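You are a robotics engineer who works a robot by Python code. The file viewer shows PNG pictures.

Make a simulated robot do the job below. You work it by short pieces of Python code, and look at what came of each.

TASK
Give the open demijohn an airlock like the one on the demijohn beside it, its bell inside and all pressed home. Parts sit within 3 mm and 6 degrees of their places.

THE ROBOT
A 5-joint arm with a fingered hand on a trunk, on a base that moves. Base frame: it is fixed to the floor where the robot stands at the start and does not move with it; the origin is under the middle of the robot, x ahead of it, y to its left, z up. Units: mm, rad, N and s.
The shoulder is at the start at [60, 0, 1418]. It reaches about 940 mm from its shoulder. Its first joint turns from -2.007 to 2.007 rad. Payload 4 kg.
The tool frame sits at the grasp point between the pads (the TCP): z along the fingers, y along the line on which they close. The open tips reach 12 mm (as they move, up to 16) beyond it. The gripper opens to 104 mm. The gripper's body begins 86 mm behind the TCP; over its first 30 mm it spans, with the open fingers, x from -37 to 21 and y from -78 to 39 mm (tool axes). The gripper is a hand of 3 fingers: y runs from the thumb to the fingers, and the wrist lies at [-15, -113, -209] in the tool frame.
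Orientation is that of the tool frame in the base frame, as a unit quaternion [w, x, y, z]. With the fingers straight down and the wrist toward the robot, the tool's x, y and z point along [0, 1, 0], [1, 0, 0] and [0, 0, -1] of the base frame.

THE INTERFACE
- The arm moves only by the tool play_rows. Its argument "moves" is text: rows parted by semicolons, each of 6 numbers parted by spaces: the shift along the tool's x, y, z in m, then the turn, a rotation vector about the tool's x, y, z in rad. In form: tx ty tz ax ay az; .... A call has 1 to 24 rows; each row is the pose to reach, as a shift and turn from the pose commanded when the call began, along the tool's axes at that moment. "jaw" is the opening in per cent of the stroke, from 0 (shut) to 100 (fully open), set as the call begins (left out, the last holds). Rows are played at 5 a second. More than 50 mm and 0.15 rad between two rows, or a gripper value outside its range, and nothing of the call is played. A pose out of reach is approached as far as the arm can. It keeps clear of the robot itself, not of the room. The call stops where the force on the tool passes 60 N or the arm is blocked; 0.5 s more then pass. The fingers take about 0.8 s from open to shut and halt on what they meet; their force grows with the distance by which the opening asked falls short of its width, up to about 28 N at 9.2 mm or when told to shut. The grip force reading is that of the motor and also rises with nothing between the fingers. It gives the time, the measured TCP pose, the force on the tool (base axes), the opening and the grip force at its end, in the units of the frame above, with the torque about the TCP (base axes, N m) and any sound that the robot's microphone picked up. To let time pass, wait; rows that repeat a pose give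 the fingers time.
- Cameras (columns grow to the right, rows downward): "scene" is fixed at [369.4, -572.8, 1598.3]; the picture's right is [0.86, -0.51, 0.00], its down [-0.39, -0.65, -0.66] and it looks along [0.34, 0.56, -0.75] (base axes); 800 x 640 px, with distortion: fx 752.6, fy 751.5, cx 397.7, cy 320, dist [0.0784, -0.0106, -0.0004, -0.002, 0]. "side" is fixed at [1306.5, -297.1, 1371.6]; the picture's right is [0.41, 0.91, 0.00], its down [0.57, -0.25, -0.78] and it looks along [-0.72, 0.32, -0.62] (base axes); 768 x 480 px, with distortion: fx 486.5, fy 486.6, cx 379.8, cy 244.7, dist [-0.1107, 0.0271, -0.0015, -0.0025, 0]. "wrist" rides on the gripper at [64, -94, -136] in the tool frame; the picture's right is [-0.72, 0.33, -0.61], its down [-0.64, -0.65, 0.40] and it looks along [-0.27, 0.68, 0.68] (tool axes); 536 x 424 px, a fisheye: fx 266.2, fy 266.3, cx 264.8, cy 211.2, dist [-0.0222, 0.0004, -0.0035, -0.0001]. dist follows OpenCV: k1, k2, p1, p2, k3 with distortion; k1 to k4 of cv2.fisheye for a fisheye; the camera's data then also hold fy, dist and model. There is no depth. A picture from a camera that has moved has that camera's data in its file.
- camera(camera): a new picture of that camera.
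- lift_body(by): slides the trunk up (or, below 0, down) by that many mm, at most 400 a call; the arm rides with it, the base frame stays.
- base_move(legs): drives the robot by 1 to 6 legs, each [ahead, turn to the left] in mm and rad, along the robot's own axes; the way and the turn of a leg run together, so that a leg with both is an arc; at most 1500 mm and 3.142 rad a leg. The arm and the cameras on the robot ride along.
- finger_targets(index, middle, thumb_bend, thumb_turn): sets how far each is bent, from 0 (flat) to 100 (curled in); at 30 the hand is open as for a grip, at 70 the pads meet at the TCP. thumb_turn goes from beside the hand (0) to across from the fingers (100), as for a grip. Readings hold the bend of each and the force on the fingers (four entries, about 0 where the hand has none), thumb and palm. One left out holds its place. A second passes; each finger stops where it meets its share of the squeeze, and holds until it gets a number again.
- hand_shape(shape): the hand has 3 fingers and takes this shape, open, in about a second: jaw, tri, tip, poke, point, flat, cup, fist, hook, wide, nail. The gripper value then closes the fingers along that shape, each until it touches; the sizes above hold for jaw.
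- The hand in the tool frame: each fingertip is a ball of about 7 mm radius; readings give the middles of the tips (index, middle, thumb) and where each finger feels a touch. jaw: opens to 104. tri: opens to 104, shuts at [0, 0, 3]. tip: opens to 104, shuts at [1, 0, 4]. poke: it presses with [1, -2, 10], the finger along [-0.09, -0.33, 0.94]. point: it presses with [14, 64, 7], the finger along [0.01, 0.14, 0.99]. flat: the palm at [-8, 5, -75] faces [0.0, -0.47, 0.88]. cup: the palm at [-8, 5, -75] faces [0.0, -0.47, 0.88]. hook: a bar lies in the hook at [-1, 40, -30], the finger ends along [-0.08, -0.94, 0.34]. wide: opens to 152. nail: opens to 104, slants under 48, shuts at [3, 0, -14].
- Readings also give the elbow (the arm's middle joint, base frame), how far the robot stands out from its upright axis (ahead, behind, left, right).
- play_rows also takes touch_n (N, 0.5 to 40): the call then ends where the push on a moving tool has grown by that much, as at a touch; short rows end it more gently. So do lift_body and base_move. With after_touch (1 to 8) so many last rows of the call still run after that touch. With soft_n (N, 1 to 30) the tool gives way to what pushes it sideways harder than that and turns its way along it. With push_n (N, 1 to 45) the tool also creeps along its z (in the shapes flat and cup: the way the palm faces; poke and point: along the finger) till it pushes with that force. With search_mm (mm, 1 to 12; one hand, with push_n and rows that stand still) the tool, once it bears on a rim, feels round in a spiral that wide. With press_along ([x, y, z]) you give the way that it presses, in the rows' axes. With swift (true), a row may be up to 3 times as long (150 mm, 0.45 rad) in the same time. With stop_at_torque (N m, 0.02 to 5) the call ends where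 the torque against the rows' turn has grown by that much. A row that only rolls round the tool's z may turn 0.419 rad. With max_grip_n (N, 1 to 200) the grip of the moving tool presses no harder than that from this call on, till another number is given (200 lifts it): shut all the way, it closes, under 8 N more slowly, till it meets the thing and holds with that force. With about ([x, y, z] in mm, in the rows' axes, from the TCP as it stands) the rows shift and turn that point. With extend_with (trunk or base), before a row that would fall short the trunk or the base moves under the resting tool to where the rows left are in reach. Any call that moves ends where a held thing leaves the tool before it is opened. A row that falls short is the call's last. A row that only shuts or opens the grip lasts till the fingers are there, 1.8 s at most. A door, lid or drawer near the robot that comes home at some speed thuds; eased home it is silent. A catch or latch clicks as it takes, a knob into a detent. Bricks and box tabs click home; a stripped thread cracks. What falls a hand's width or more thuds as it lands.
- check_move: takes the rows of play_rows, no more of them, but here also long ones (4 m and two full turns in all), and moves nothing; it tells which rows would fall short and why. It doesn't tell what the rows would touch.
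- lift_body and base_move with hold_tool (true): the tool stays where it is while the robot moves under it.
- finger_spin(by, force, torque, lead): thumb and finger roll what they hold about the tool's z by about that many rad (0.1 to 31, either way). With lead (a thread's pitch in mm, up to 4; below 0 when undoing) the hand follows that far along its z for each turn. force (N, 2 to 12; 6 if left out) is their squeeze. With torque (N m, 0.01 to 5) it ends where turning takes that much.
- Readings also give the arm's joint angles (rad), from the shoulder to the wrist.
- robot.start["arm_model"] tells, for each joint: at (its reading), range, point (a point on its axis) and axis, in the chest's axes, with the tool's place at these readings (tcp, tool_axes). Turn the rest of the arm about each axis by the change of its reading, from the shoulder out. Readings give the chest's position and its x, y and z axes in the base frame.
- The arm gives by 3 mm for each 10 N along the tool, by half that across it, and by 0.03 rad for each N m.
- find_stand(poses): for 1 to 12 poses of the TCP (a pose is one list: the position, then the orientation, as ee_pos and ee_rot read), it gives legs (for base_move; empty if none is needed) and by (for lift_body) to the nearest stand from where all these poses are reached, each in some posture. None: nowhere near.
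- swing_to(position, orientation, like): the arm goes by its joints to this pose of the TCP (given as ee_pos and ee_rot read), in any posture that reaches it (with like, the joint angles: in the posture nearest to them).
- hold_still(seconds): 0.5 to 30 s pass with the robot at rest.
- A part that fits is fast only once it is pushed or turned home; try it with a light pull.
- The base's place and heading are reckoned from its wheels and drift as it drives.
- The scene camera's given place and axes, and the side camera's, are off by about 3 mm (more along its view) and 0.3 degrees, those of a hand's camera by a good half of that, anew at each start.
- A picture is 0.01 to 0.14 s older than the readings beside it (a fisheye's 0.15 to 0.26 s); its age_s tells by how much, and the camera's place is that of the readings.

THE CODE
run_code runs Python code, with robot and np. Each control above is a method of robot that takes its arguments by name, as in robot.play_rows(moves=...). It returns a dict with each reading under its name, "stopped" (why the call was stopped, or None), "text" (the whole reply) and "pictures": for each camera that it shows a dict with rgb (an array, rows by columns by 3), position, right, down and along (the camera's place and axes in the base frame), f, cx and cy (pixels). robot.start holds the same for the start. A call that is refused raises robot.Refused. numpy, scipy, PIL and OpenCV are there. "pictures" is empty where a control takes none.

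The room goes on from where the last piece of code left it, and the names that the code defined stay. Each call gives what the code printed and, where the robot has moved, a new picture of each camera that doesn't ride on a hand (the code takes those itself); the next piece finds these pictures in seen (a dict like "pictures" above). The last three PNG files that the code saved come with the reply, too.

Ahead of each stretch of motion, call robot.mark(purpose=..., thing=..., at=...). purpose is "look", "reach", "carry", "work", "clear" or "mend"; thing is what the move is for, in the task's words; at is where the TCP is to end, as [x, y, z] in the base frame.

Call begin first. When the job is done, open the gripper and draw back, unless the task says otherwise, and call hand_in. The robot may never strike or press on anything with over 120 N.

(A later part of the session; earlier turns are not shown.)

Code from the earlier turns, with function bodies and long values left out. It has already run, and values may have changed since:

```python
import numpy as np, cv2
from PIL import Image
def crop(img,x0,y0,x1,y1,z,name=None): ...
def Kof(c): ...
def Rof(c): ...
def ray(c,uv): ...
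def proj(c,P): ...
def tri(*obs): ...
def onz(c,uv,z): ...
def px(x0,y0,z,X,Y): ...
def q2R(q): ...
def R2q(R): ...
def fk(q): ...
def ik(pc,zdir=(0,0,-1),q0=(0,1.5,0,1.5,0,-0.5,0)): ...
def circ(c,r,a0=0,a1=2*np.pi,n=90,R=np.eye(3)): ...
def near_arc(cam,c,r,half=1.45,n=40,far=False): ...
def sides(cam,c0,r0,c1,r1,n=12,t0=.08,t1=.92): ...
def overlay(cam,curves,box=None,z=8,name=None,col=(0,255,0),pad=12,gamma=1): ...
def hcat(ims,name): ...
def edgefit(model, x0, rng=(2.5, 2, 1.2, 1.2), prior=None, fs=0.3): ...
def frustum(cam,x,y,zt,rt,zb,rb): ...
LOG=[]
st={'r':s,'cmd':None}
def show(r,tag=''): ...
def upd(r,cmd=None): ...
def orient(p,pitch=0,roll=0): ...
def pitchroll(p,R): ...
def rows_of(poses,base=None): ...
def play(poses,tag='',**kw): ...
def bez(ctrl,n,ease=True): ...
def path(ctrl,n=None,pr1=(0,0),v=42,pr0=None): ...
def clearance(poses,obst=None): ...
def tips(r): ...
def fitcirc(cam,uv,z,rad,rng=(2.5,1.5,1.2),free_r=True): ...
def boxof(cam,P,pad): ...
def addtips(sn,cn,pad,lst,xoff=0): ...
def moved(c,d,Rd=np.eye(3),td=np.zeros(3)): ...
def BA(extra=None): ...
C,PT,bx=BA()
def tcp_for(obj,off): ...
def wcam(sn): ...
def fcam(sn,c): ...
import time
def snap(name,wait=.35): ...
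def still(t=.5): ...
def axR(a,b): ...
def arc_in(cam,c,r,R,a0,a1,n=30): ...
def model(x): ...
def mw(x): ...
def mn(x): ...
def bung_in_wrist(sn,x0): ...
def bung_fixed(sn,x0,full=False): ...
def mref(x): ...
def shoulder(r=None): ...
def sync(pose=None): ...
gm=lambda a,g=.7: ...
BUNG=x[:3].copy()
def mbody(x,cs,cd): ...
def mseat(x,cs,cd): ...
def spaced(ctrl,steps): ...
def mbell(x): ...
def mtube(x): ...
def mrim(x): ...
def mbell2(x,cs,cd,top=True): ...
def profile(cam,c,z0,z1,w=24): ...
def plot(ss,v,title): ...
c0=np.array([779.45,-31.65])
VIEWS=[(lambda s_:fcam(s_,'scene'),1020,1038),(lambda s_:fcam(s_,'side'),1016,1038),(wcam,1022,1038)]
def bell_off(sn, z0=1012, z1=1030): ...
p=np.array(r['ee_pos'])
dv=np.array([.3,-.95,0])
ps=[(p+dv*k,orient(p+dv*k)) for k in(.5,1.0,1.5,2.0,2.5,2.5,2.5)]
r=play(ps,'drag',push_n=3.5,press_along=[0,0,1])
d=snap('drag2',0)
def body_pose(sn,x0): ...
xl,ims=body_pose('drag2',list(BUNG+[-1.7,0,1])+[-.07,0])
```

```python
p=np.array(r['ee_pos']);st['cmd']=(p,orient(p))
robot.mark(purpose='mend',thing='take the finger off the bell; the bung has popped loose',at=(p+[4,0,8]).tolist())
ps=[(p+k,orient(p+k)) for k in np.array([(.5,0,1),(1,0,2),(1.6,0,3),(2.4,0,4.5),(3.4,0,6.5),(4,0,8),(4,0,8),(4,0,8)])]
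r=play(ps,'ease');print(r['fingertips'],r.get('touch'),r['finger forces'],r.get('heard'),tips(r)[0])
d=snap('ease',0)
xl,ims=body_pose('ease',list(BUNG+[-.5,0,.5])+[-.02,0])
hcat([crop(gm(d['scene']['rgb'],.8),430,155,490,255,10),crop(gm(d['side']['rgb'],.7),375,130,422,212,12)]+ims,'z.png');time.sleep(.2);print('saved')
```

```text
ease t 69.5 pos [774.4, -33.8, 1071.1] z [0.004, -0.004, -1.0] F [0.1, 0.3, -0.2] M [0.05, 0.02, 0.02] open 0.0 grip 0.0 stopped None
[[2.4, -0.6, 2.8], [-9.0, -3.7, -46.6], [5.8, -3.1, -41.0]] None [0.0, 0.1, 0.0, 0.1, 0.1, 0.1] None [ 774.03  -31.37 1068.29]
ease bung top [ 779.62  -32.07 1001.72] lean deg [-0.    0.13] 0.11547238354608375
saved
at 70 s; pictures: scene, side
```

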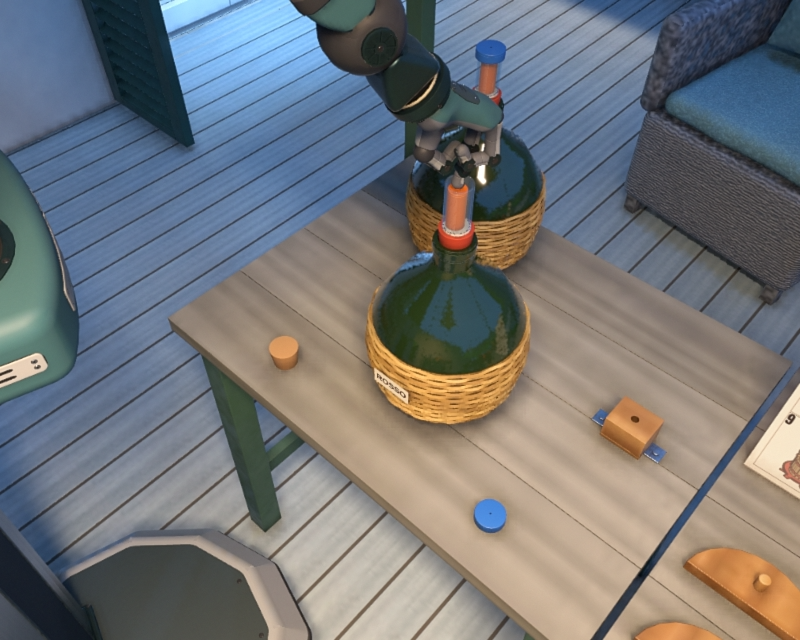

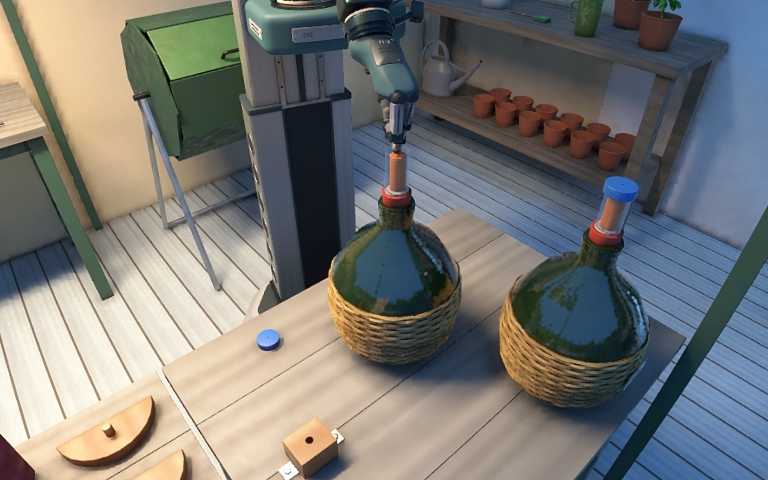

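```python
def bell_rel(sn,x0):
    xl,_=body_pose(sn,x0);cs,cd=fcam(sn,'scene'),fcam(sn,'side')
    def m(x):
        b=np.array([x[0],x[1],xl[2]+4]);a=np.array([0,0,1.]);rb=11.5
        return [(cs,k) for k in sides(cs,b+4*a,rb,b+42*a,rb,n=24)]+[(cd,k) for k in sides(cd,b+4*a,rb,b+44*a,rb,n=24)]
    best=None
    for dx in(-2,0,2):
        for dy in(-2,0,2):
            x,e,_=edgefit(m,xl[:2]+[dx,dy],rng=(2,1.2,1.0))
            if best is None or e<best[1]:best=(x,e)
    ctr=xl[:2]+30*xl[3:5];o=best[0]-ctr;print('bell',best,'body centre',ctr,'offset',o,np.hypot(*o))
    return xl,o,[overlay(cam,[k for c,k in m(best[0]) if c is cam],z=9,pad=18,gamma=.8) for cam in(cs,cd)]
xl,o,ims=bell_rel('ease',xl);bell_off('ease',1012,1030);bell_off('ease',1028,1040)
rows=[]
for get,z0,z1 in VIEWS[:2]:
    rows.append(np.hstack([plot(*profile(get(sn),c0,z0,z1)[:2],sn) for sn in('drag1','ease')]))
Image.fromarray(np.vstack(rows)).save('t2.png')
hcat([crop(gm(d['scene']['rgb'],.8),430,155,490,255,10),crop(gm(d['side']['rgb'],.7),375,130,422,212,12)]+ims,'z2.png')
```

```text
ease bung top [ 779.61  -32.08 1001.72] lean deg [0.01 0.14] 0.10734134779927912
bell (array([780.6 , -31.03]), 0.0009987997512113538) body centre [779.62 -32.01] offset [0.98 0.97] 1.3820789800739939
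ease z 1012 1030 views [-1.9  1.2] offset [-1.    1.84] = 2.09
ease z 1028 1040 views [-1.7  1. ] offset [-0.94  1.58] = 1.84
at 70 s; pictures: t2.png
```

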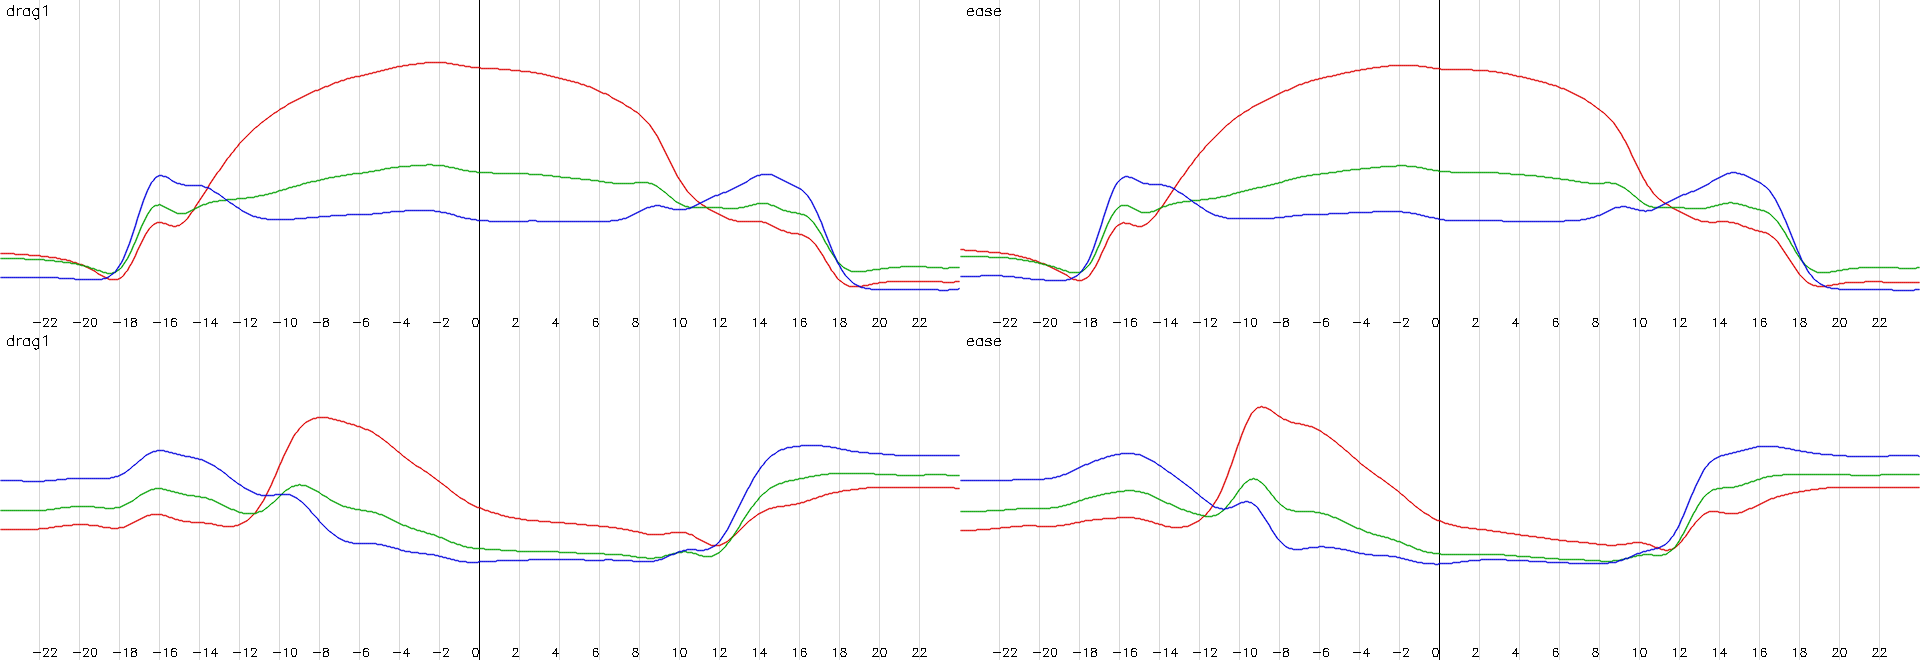

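```python
p=np.array(r['ee_pos']);st['cmd']=(p,orient(p))
robot.mark(purpose='mend',thing='centre the bell inside the airlock body',at=(p+[1,-2,-1]).tolist())
dv=np.array([.45,-.89,0])
ps=[(p+dv*k,orient(p+dv*k)) for k in(0,0,0,.5,1.0,1.5,2.0,2.4,2.4,2.4)]
r=play(ps,'drag',push_n=1.5,press_along=[0,0,1]);print(r['fingertips'],r.get('touch'),r['finger forces'],r.get('mean force'),tips(r)[0],r.get('heard'))
d=snap('drag3',0)
xl,ims=body_pose('drag3',xl)
bell_off('drag3',1008,1018);bell_off('drag3',1012,1030);bell_off('drag3',1030,1042)
rows=[]
for (get,z0,z1) in VIEWS[:2]:
    rows.append(np.hstack([plot(*profile(get('drag3'),c0,za,zb)[:2],str(za)) for za,zb in((z0-4,z0+4),(z1,z1+8))]))
Image.fromarray(np.vstack(rows)).save('t3.png')
hcat([crop(gm(d['scene']['rgb'],.8),430,155,490,255,10),crop(gm(d['side']['rgb'],.7),375,130,422,212,12)],'z3.png');time.sleep(.3);print('saved')
```

```text
drag t 72.0 pos [775.5, -35.6, 1068.5] z [0.003, -0.003, -1.0] F [-0.8, 0.4, 2.8] M [-0.02, 0.01, 0.01] open 0.0 grip 0.1 stopped None
[[3.0, -0.8, 2.9], [-9.0, -3.7, -46.6], [5.8, -3.1, -41.0]] [[5.1, 3.3, 10.9], None, None] [2.3, 0.1, 0.1, 0.1, 0.1, 0.1] [-0.01, -0.35, 1.09] [ 775.01  -32.54 1065.59] None
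drag3 bung top [ 779.85  -31.92 1001.38] lean deg [ 0.02 -0.05] 0.099140939507908
drag3 z 1008 1018 views [-1.9  1.2] offset [-1.    1.84] = 2.09
drag3 z 1012 1030 views [-1.7  1.2] offset [-0.82  1.75] = 1.93
drag3 z 1030 1042 views [-1.5  1. ] offset [-0.76  1.49] = 1.67
saved
at 72 s; pictures: scene, side, t3.png, z3.png
```

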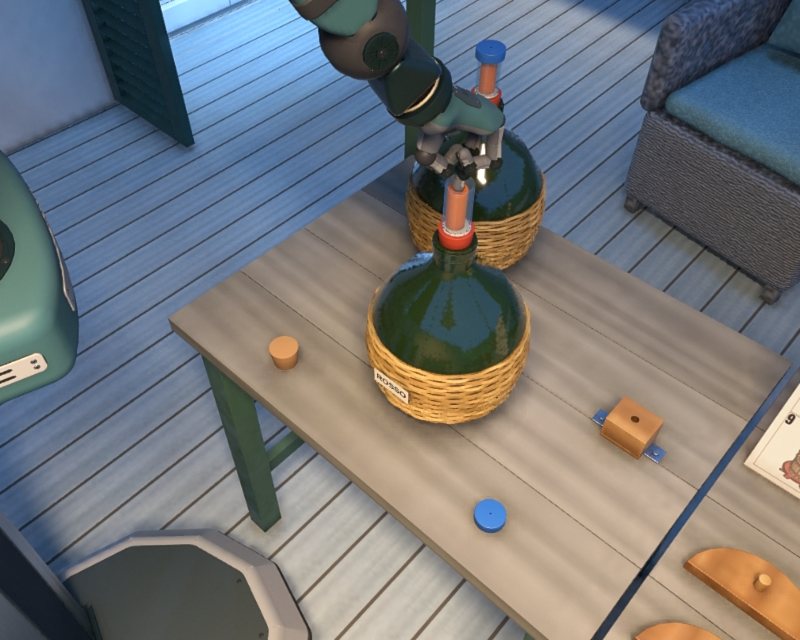

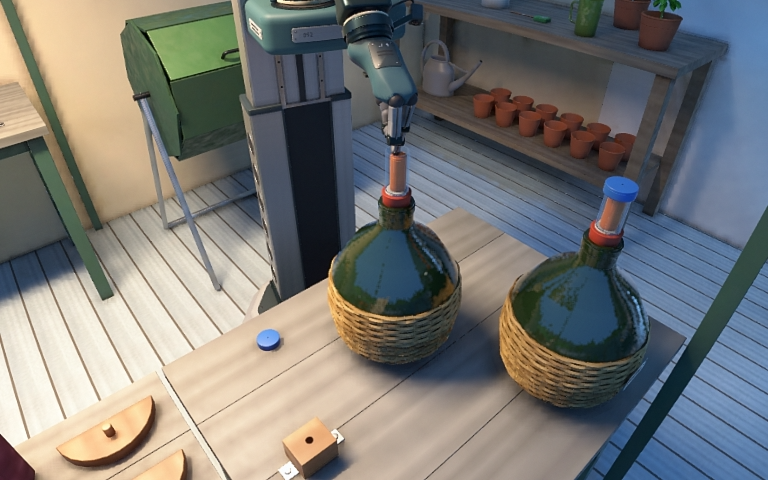

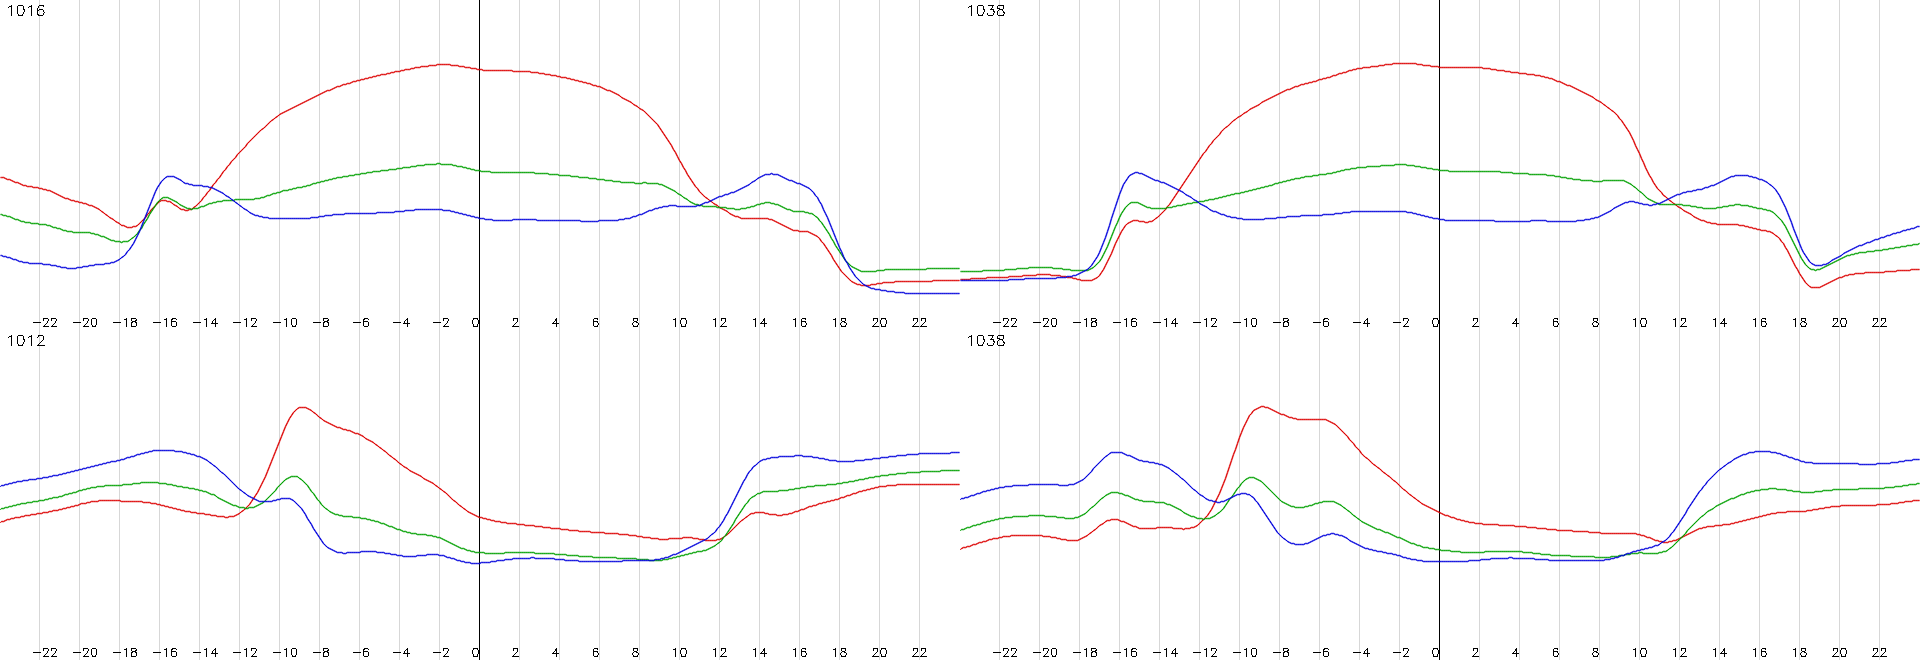

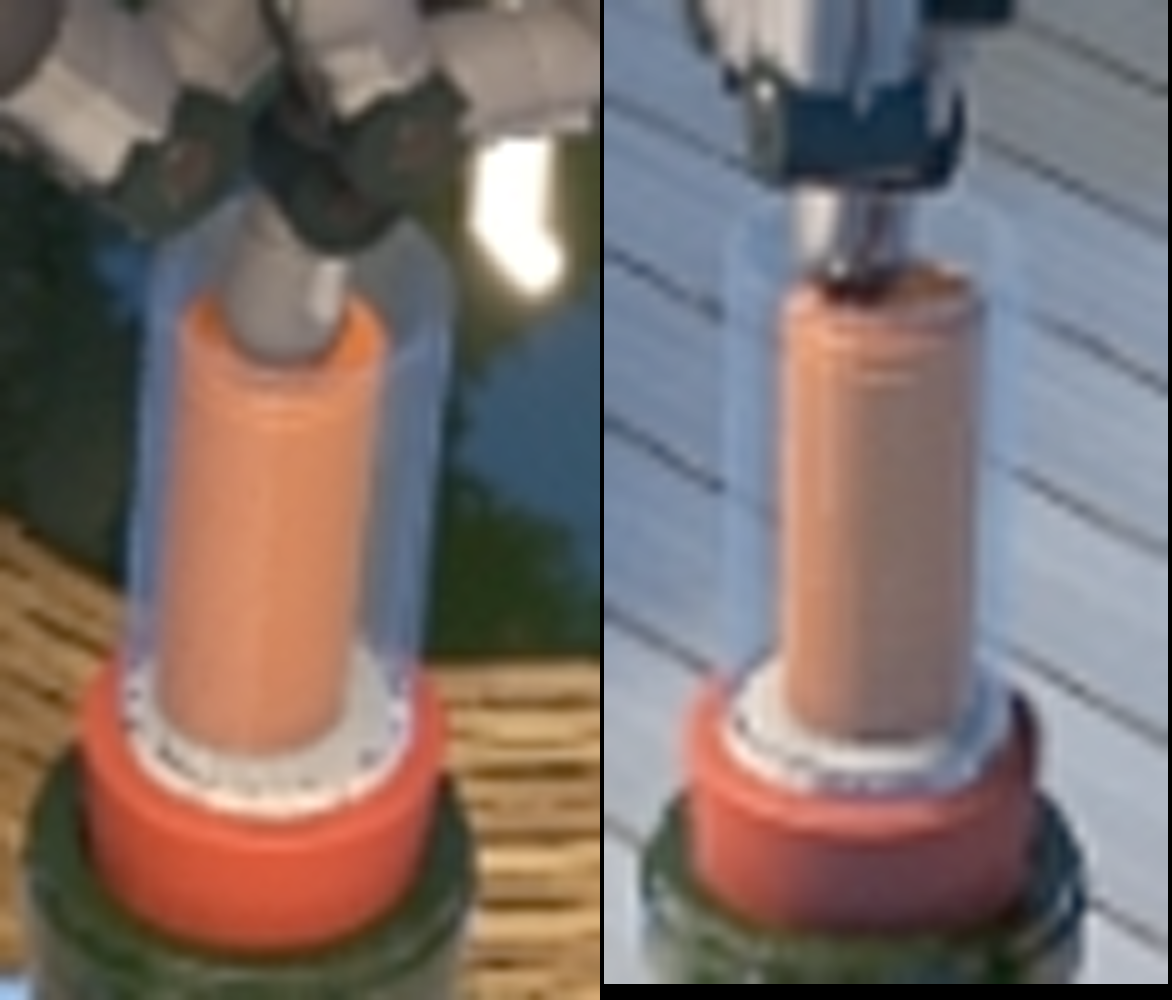

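```python
p=np.array(r['ee_pos']);st['cmd']=(p,orient(p))
dv=np.array([.55,-.83,0])
ps=[(p+dv*k,orient(p+dv*k)) for k in(.5,1.0,1.5,2.0,2.0,2.0)]
r=play(ps,'drag');print(r['fingertips'],r.get('touch'),r['finger forces'],r.get('mean force'),tips(r)[0],r.get('heard'))
d=snap('drag4',0)
xl,ims=body_pose('drag4',xl)
bell_off('drag4',1008,1018);bell_off('drag4',1012,1030);bell_off('drag4',1030,1042)
rows=[]
for (get,z0,z1) in VIEWS[:2]:
    rows.append(np.hstack([plot(*profile(get('drag4'),c0,za,zb)[:2],str(za)) for za,zb in((z0-4,z0+4),(z1,z1+8))]))
Image.fromarray(np.vstack(rows)).save('t4.png')
hcat([crop(gm(d['scene']['rgb'],.8),430,155,490,255,10),crop(gm(d['side']['rgb'],.7),375,130,422,212,12)],'z4.png');time.sleep(.3);print('saved')
```

```text
drag t 73.3 pos [776.0, -36.9, 1068.4] z [0.001, -0.004, -1.0] F [-1.1, -0.1, 2.8] M [0.01, -0.03, -0.03] open 0.0 grip 0.1 stopped None
[[1.9, -0.4, 3.5], [-9.0, -3.7, -46.6], [5.8, -3.1, -41.0]] [[4.9, 3.9, 10.8], None, None] [2.2, 0.1, 0.0, 0.0, 0.0, 0.0] [-0.32, 0.47, 2.28] [ 775.8   -34.98 1064.89] None
drag4 bung top [ 780.26  -32.62 1001.48] lean deg [ 0.88 -1.79] 0.10209596576292465
drag4 z 1008 1018 views [ 0.4 -0. ] offset [ 0.36 -0.18] = 0.41
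drag4 z 1012 1030 views [ 0.8 -0.1] offset [ 0.67 -0.44] = 0.8
drag4 z 1030 1042 views [ 1.5 -0.4] offset [ 1.12 -1.  ] = 1.51
saved
at 73 s; pictures: scene, side, t4.png, z4.png
```

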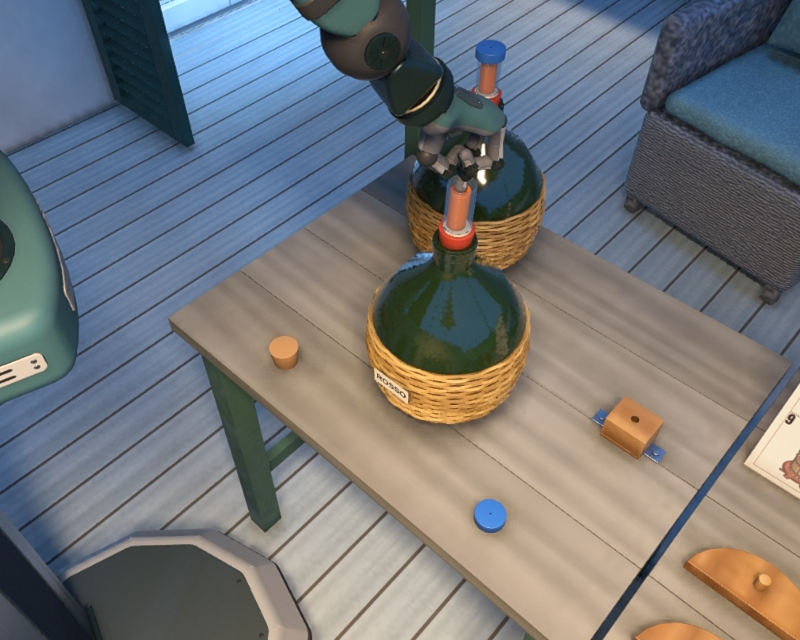

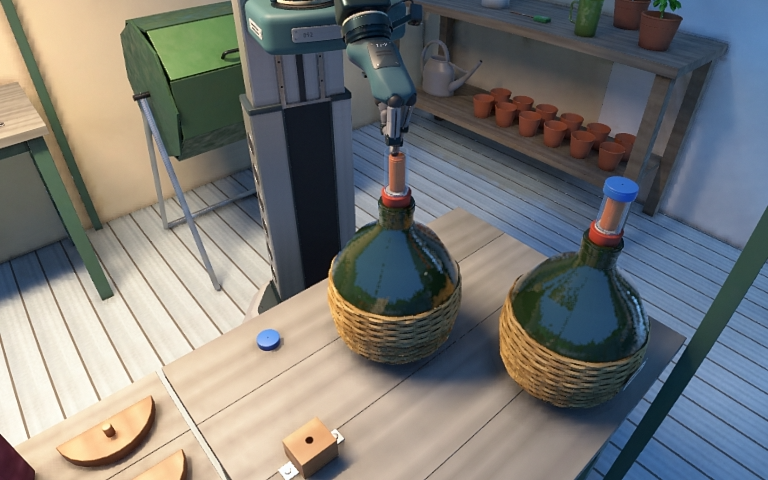

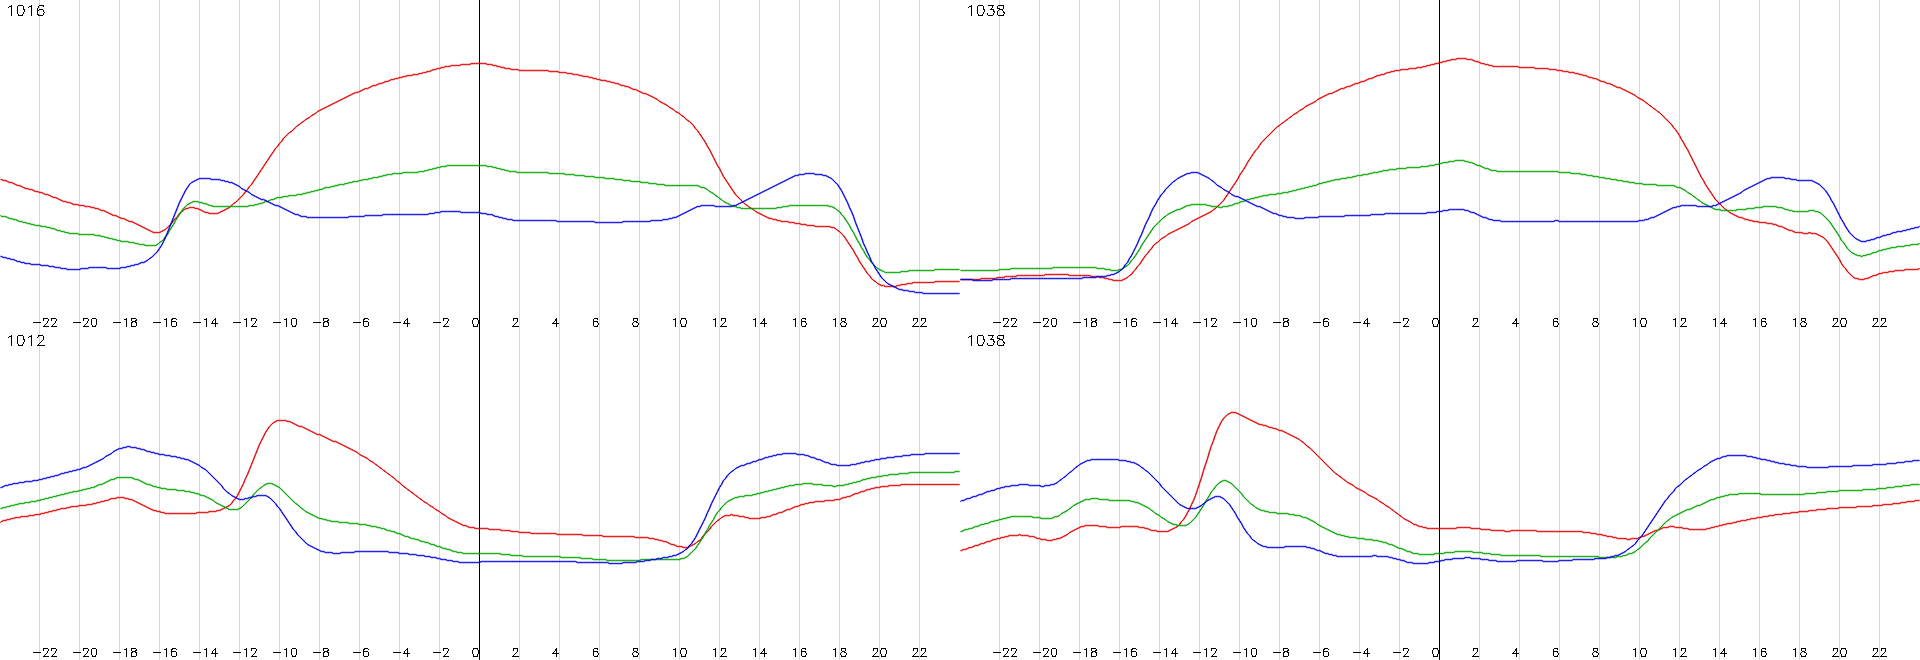

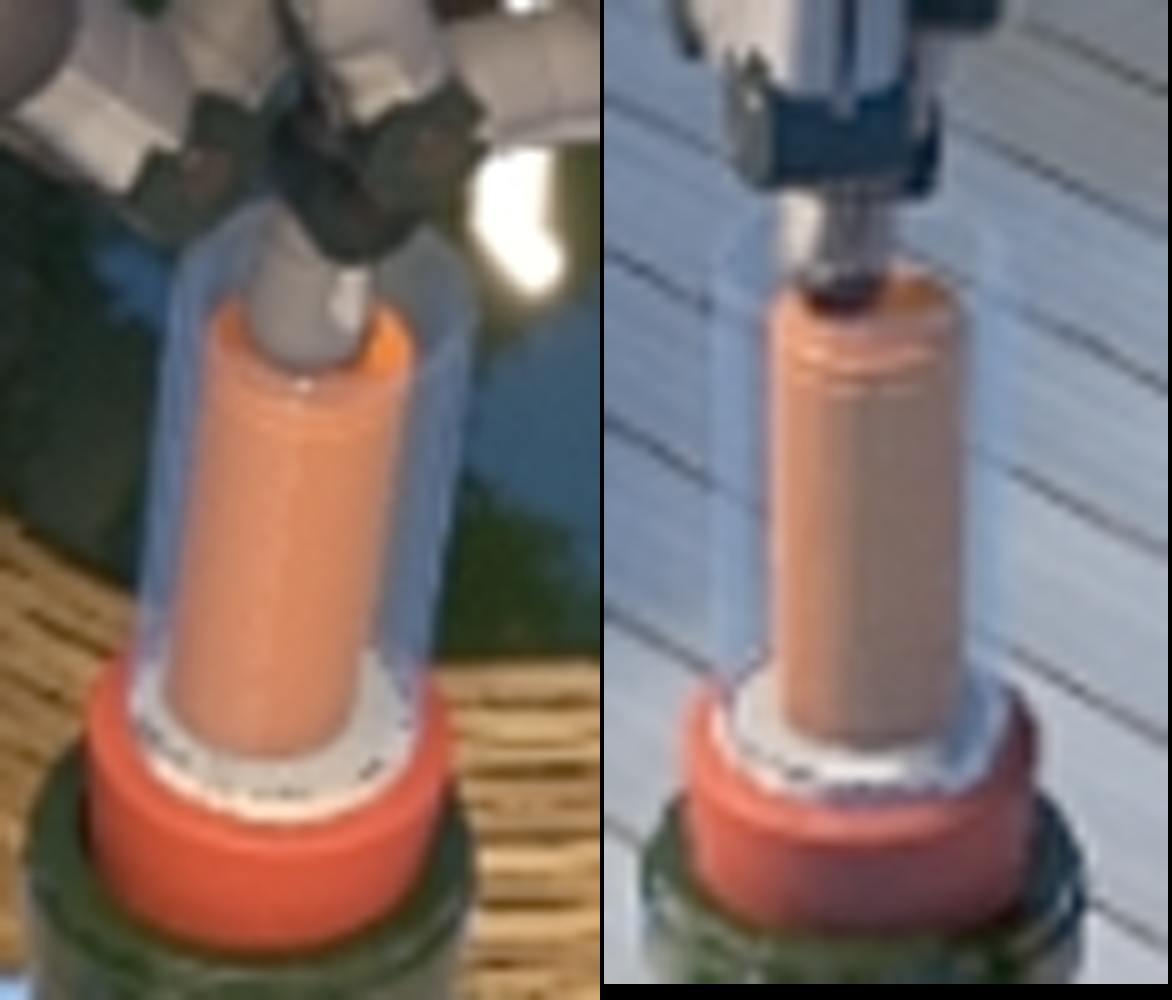

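```python
p=np.array(r['ee_pos']);st['cmd']=(p,orient(p));sync();p=st['cmd'][0]
G=np.array([780.4,-29.9,1029.])
robot.mark(purpose='mend',thing='re-seat the bung by pressing the airlock body',at=G.tolist())
ks=[p+[-.5,.8,1],p+[-.8,1.4,2.5],p+[-.8,1.8,6],p+[0,3,14],np.r_[(p[:2]+G[:2])/2+[1,1.5],1089],np.r_[G[:2],1094]]
r=play([(k,orient(k)) for k in ks],'lift');print(r.get('heard'))
r=robot.hand_shape(shape='jaw');upd(r,st['cmd']);show(r);print(r['fingertips'],r['bend'],r.get('heard'))
d=snap('jawagain',0)
xl,ims=body_pose('jawagain',list(BUNG+[0,0,1])+[0,0])
bell_off('jawagain',1012,1030);bell_off('jawagain',1030,1042);
```

```text
sync [ 0.1  -0.25 -0.1 ]
lift t 75.0 pos [779.8, -29.9, 1093.2] z [0.001, -0.001, -1.0] F [0.5, -0.6, -0.5] M [-0.02, -0.01, -0.04] open 0.0 grip 0.1 stopped None
None
 t 75.9 pos [779.7, -29.8, 1092.9] z [0.0, 0.0, -1.0] F [-1.4, -0.5, -0.6] M [-0.03, 0.03, 0.02] open 93.3 grip 0.1 stopped None
[[3.0, 55.6, 4.6], [-11.3, 50.3, 3.5], [1.1, -55.7, 3.2]] [33.0, 36.0, 33.0, 97.0] None
jawagain bung top [ 779.68  -31.93 1001.71] lean deg [-0.2  0.1] 0.11024028374394024
jawagain z 1012 1030 views [-1.9  1.2] offset [-1.    1.84] = 2.09
jawagain z 1030 1042 views [-1.7  0.9] offset [-1.   1.5] = 1.8
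at 76 s; pictures: scene, side
```

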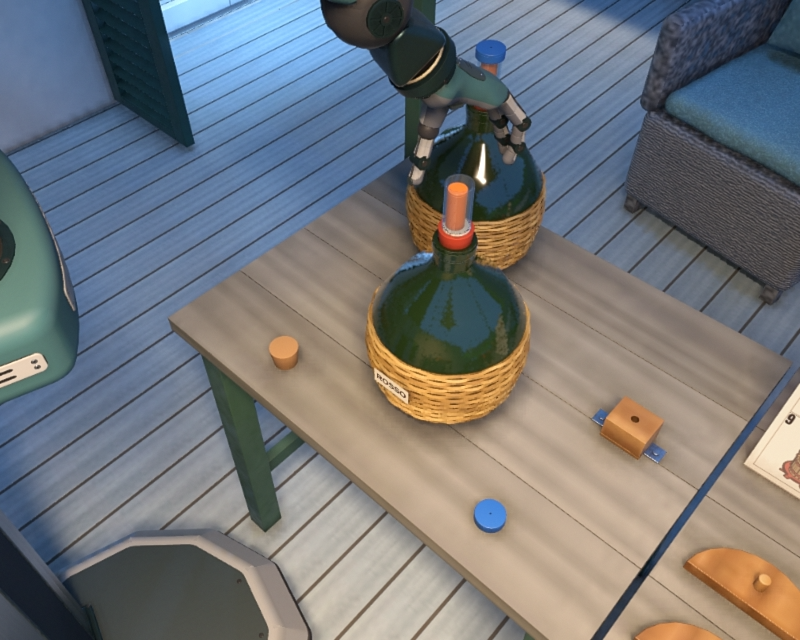

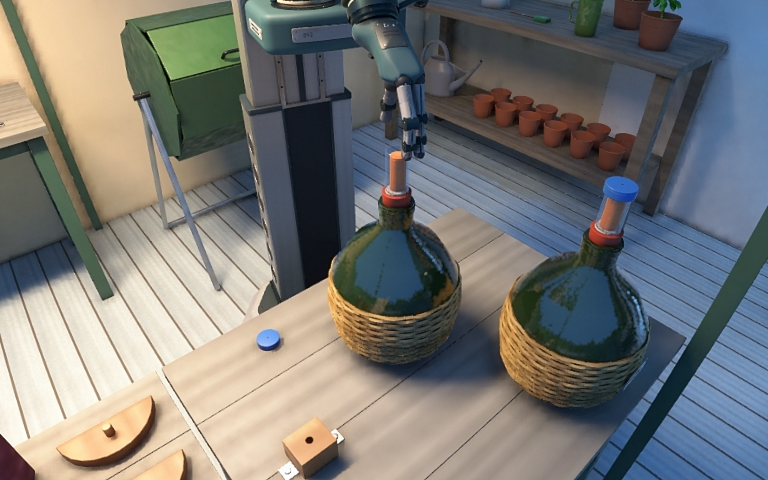

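```python
p,R=st['cmd']
ps=path([G],n=5,pr0=(0,0))
r=play(ps,'down',jaw=50);print(r['fingertips'])
r=play([ps[-1]]*9,'grip',jaw=0,max_grip_n=26);print(r['fingertips'],r.get('touch'),r['finger forces'],r.get('mean force'),r.get('heard'))
d=snap('regrip',0)
def body_pose2(sn,x0):
    cs,cd=fcam(sn,'scene'),fcam(sn,'side')
    def m(x):
        R=axR(x[3],x[4]);b=x[:3];a=R[:,2]
        o=[(c,arc_in(c,b,21.7,R,-1.7,1.7,50)) for c in(cs,cd)]
        o+=[(cs,k) for k in sides(cs,b+45*a,17.1,b+63*a,17.1,n=14)]+[(cd,sides(cd,b+12*a,17.1,b+58*a,17.1,n=30)[1])]
        return o
    x,e,_=edgefit(m,x0,rng=(2,1.5,1.2,1.0));print(sn,'bung top',x[:3],'lean deg',np.degrees(x[3:]),e)
    return x,[overlay(cam,[k for c,k in m(x) if c is cam]+[circ(PT['neck'],20.3,n=30)],z=9,pad=14,gamma=.8) for cam in(cs,cd)]
body_pose2('bodypull',list(BUNG)+[0,0])
xl,ims=body_pose2('regrip',xl);hcat(ims,'a1.png');time.sleep(.3);print('saved')
```

```text
down t 77.4 pos [779.4, -30.6, 1028.0] z [0.0, 0.0, -1.0] F [1.2, 0.2, -0.6] M [-0.04, -0.01, -0.01] open 52.1 grip 0.0 stopped None
[[6.7, 31.8, 4.8], [-10.2, 34.0, 4.0], [-0.4, -33.2, 2.6]]
grip t 80.1 pos [779.9, -30.3, 1027.5] z [0.0, 0.0, -1.0] F [0.0, 0.9, -0.1] M [0.02, 0.0, 0.03] open 24.6 grip 18.8 stopped None
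[[6.6, 18.2, 3.8], [-12.3, 18.5, 3.7], [-0.6, -22.1, 2.9]] [[3.8, 13.3, 4.0], [-9.0, 14.2, 4.5], [-0.5, -16.5, 2.2]] [11.2, 5.3, 0.0, 0.0, 16.8, 0.1] [-0.16, 0.11, -0.03] None
bodypull bung top [ 779.4   -31.47 1000.49] lean deg [-0.17 -0.41] 0.10088208505611655
regrip bung top [ 780.2   -32.2  1001.91] lean deg [ 0.36 -1.15] 0.11127467301949207
saved
at 80 s; pictures: scene, side, a1.png
```

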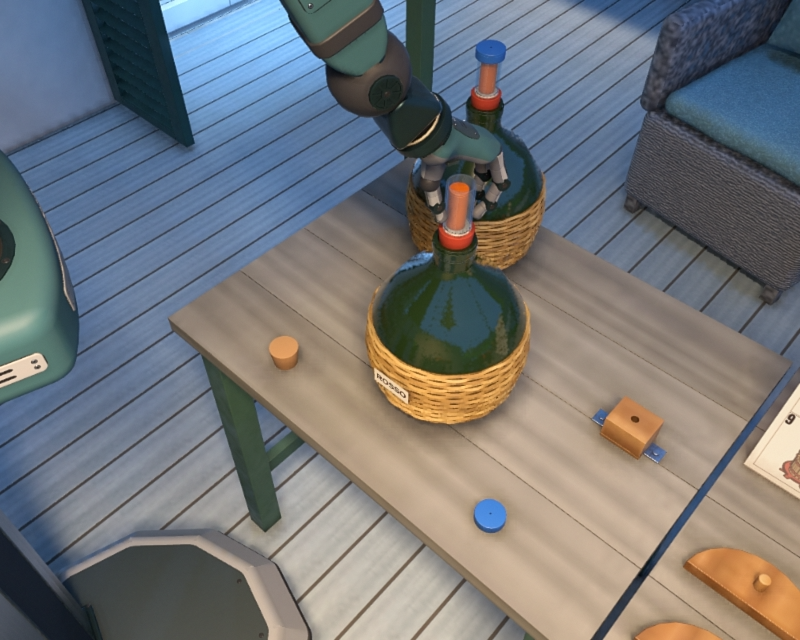

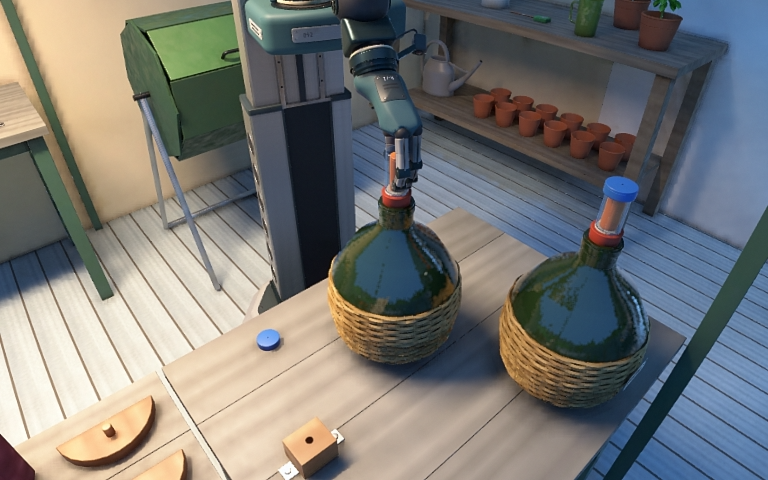

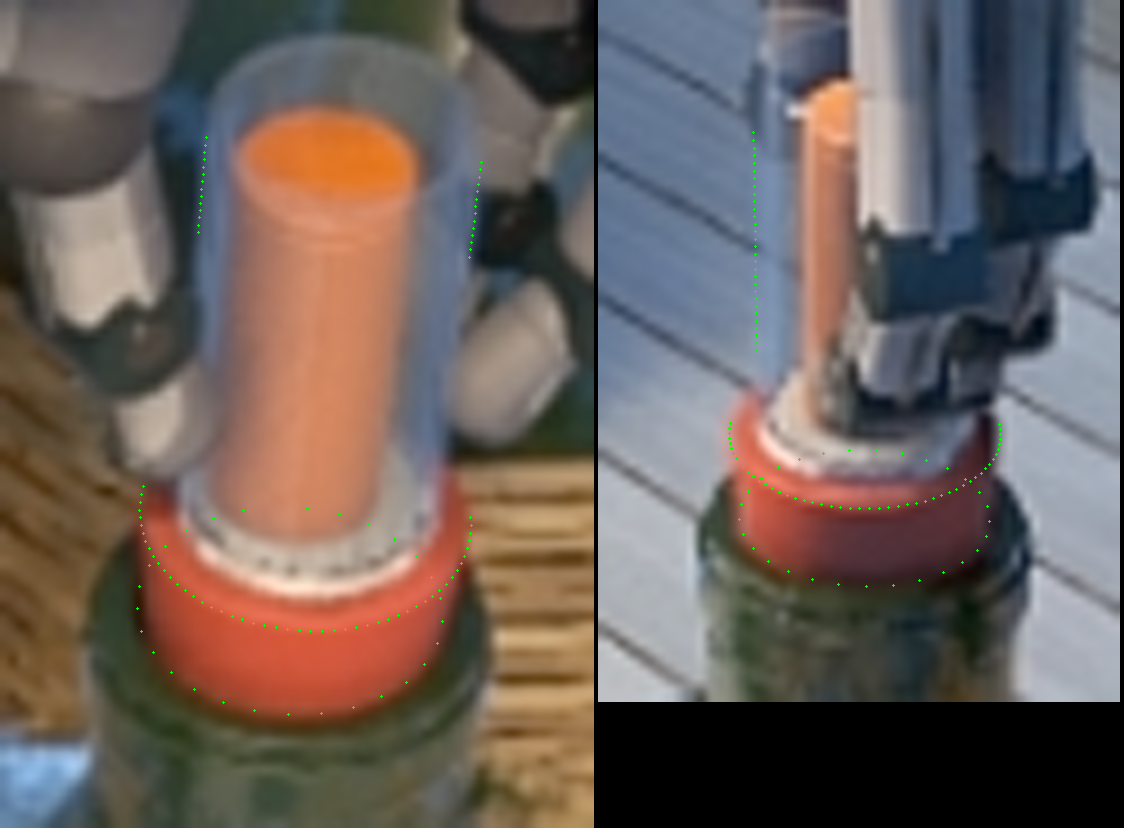

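```python
p,R=st['cmd'];q=p+[-1.0,1.0,0];G2=q.copy()
ps=[(q+[0,0,-dz],orient(q)) for dz in(.5,2,4,6,8,10,10,10)]
r=play(ps,'press');print(r['fingertips'],r.get('touch'),r['finger forces'],r.get('mean force'),r.get('heard'))
d=snap('repress',0)
xl,ims=body_pose2('repress',list(BUNG)+[0,0]);hcat(ims,'a2.png');time.sleep(.3);print('saved')
```

```text
press t 82.0 pos [778.9, -29.2, 1025.4] z [0.007, -0.002, -1.0] F [-1.5, 0.6, 11.9] M [-0.02, -0.02, -0.03] open 23.0 grip 26.2 stopped None
[[6.6, 18.2, 3.8], [-10.7, 17.9, 3.2], [-0.6, -22.1, 2.9]] [[4.3, 14.2, 3.7], [-9.0, 14.1, 3.6], [-0.4, -16.7, 2.7]] [16.6, 9.2, 0.1, 0.0, 26.4, 0.0] [-2.99, 0.85, 11.0] None
repress bung top [ 779.36  -32.04 1000.39] lean deg [ 0.04 -0.5 ] 0.10394784023792103
saved
at 82 s; pictures: scene, side, a2.png
```

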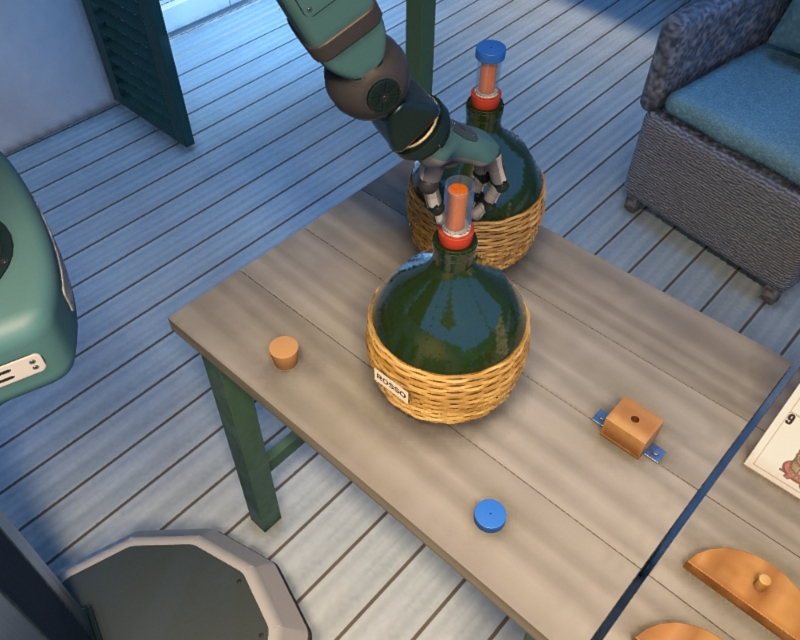

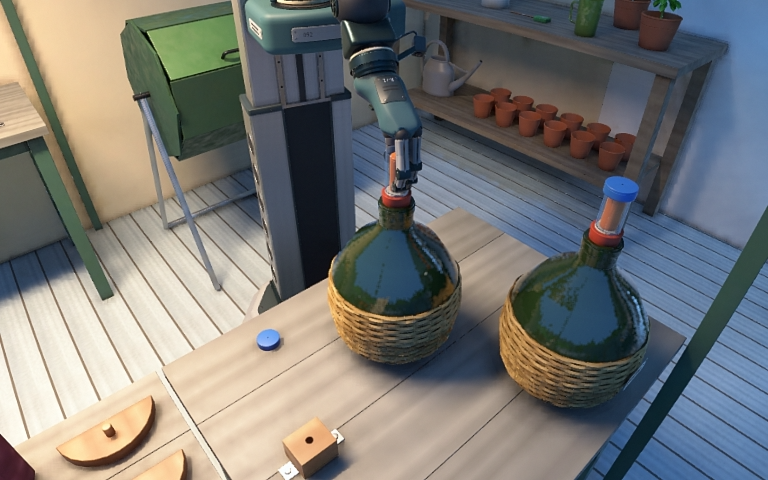

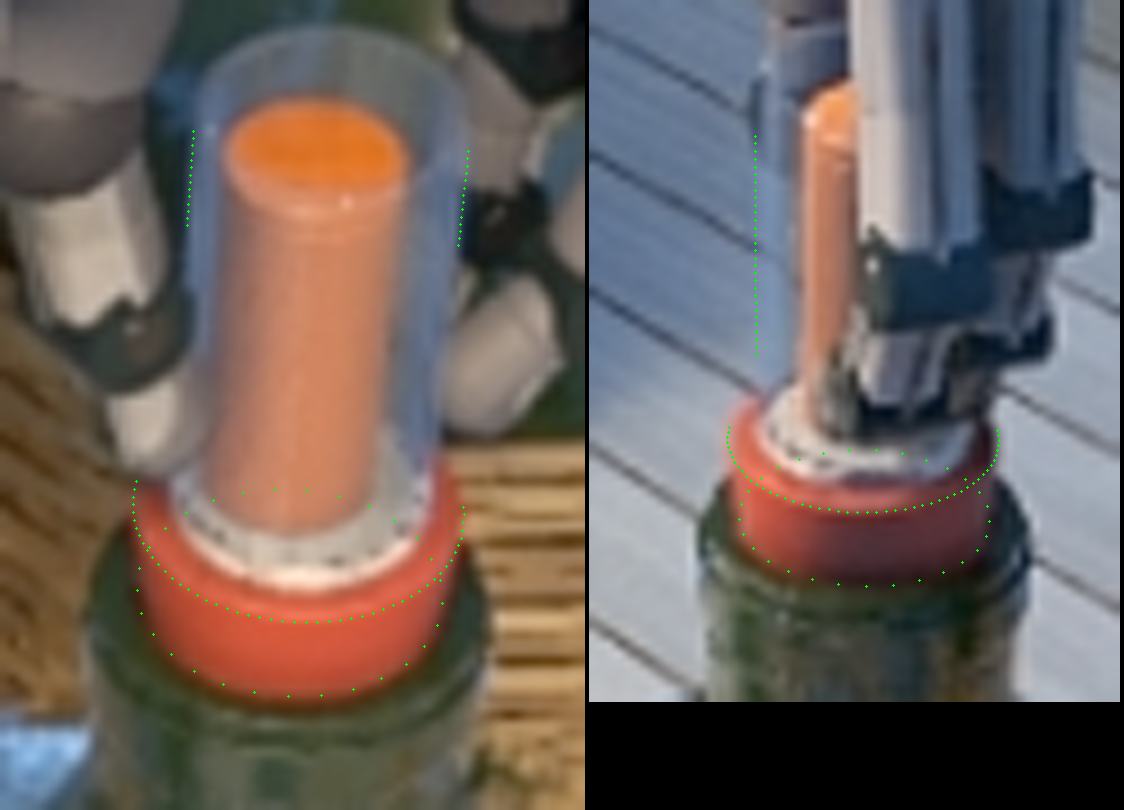

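```python
ps=[(G2+[-.06*(dz-10),0,-dz],orient(G2)) for dz in(11.5,13,14.5,16,17,17,17)]
r=play(ps,'press');print(r['fingertips'],r.get('touch'),r['finger forces'],r.get('mean force'),r.get('heard'))
d=snap('repress2',0)
xl,ims=body_pose2('repress2',list(BUNG)+[0,0]);hcat(ims,'a3.png');time.sleep(.3);print('saved')
```

```text
press t 83.5 pos [780.2, -29.8, 1022.0] z [0.013, -0.002, -1.0] F [-2.7, 3.1, 22.4] M [-0.01, 0.06, 0.0] open 24.6 grip 26.0 stopped None
[[6.7, 17.1, 2.7], [-10.7, 17.9, 3.2], [-0.6, -22.1, 2.9]] [[3.7, 14.1, 3.3], [-10.0, 14.7, 3.3], [0.1, -18.3, 3.6]] [18.1, 9.1, 0.0, 0.1, 28.3, 0.0] [-2.77, 3.2, 23.03] None
repress2 bung top [ 779.31  -32.16 1000.38] lean deg [ 0.01 -0.31] 0.11636337601772817
saved
at 84 s; pictures: scene, side, a3.png
```

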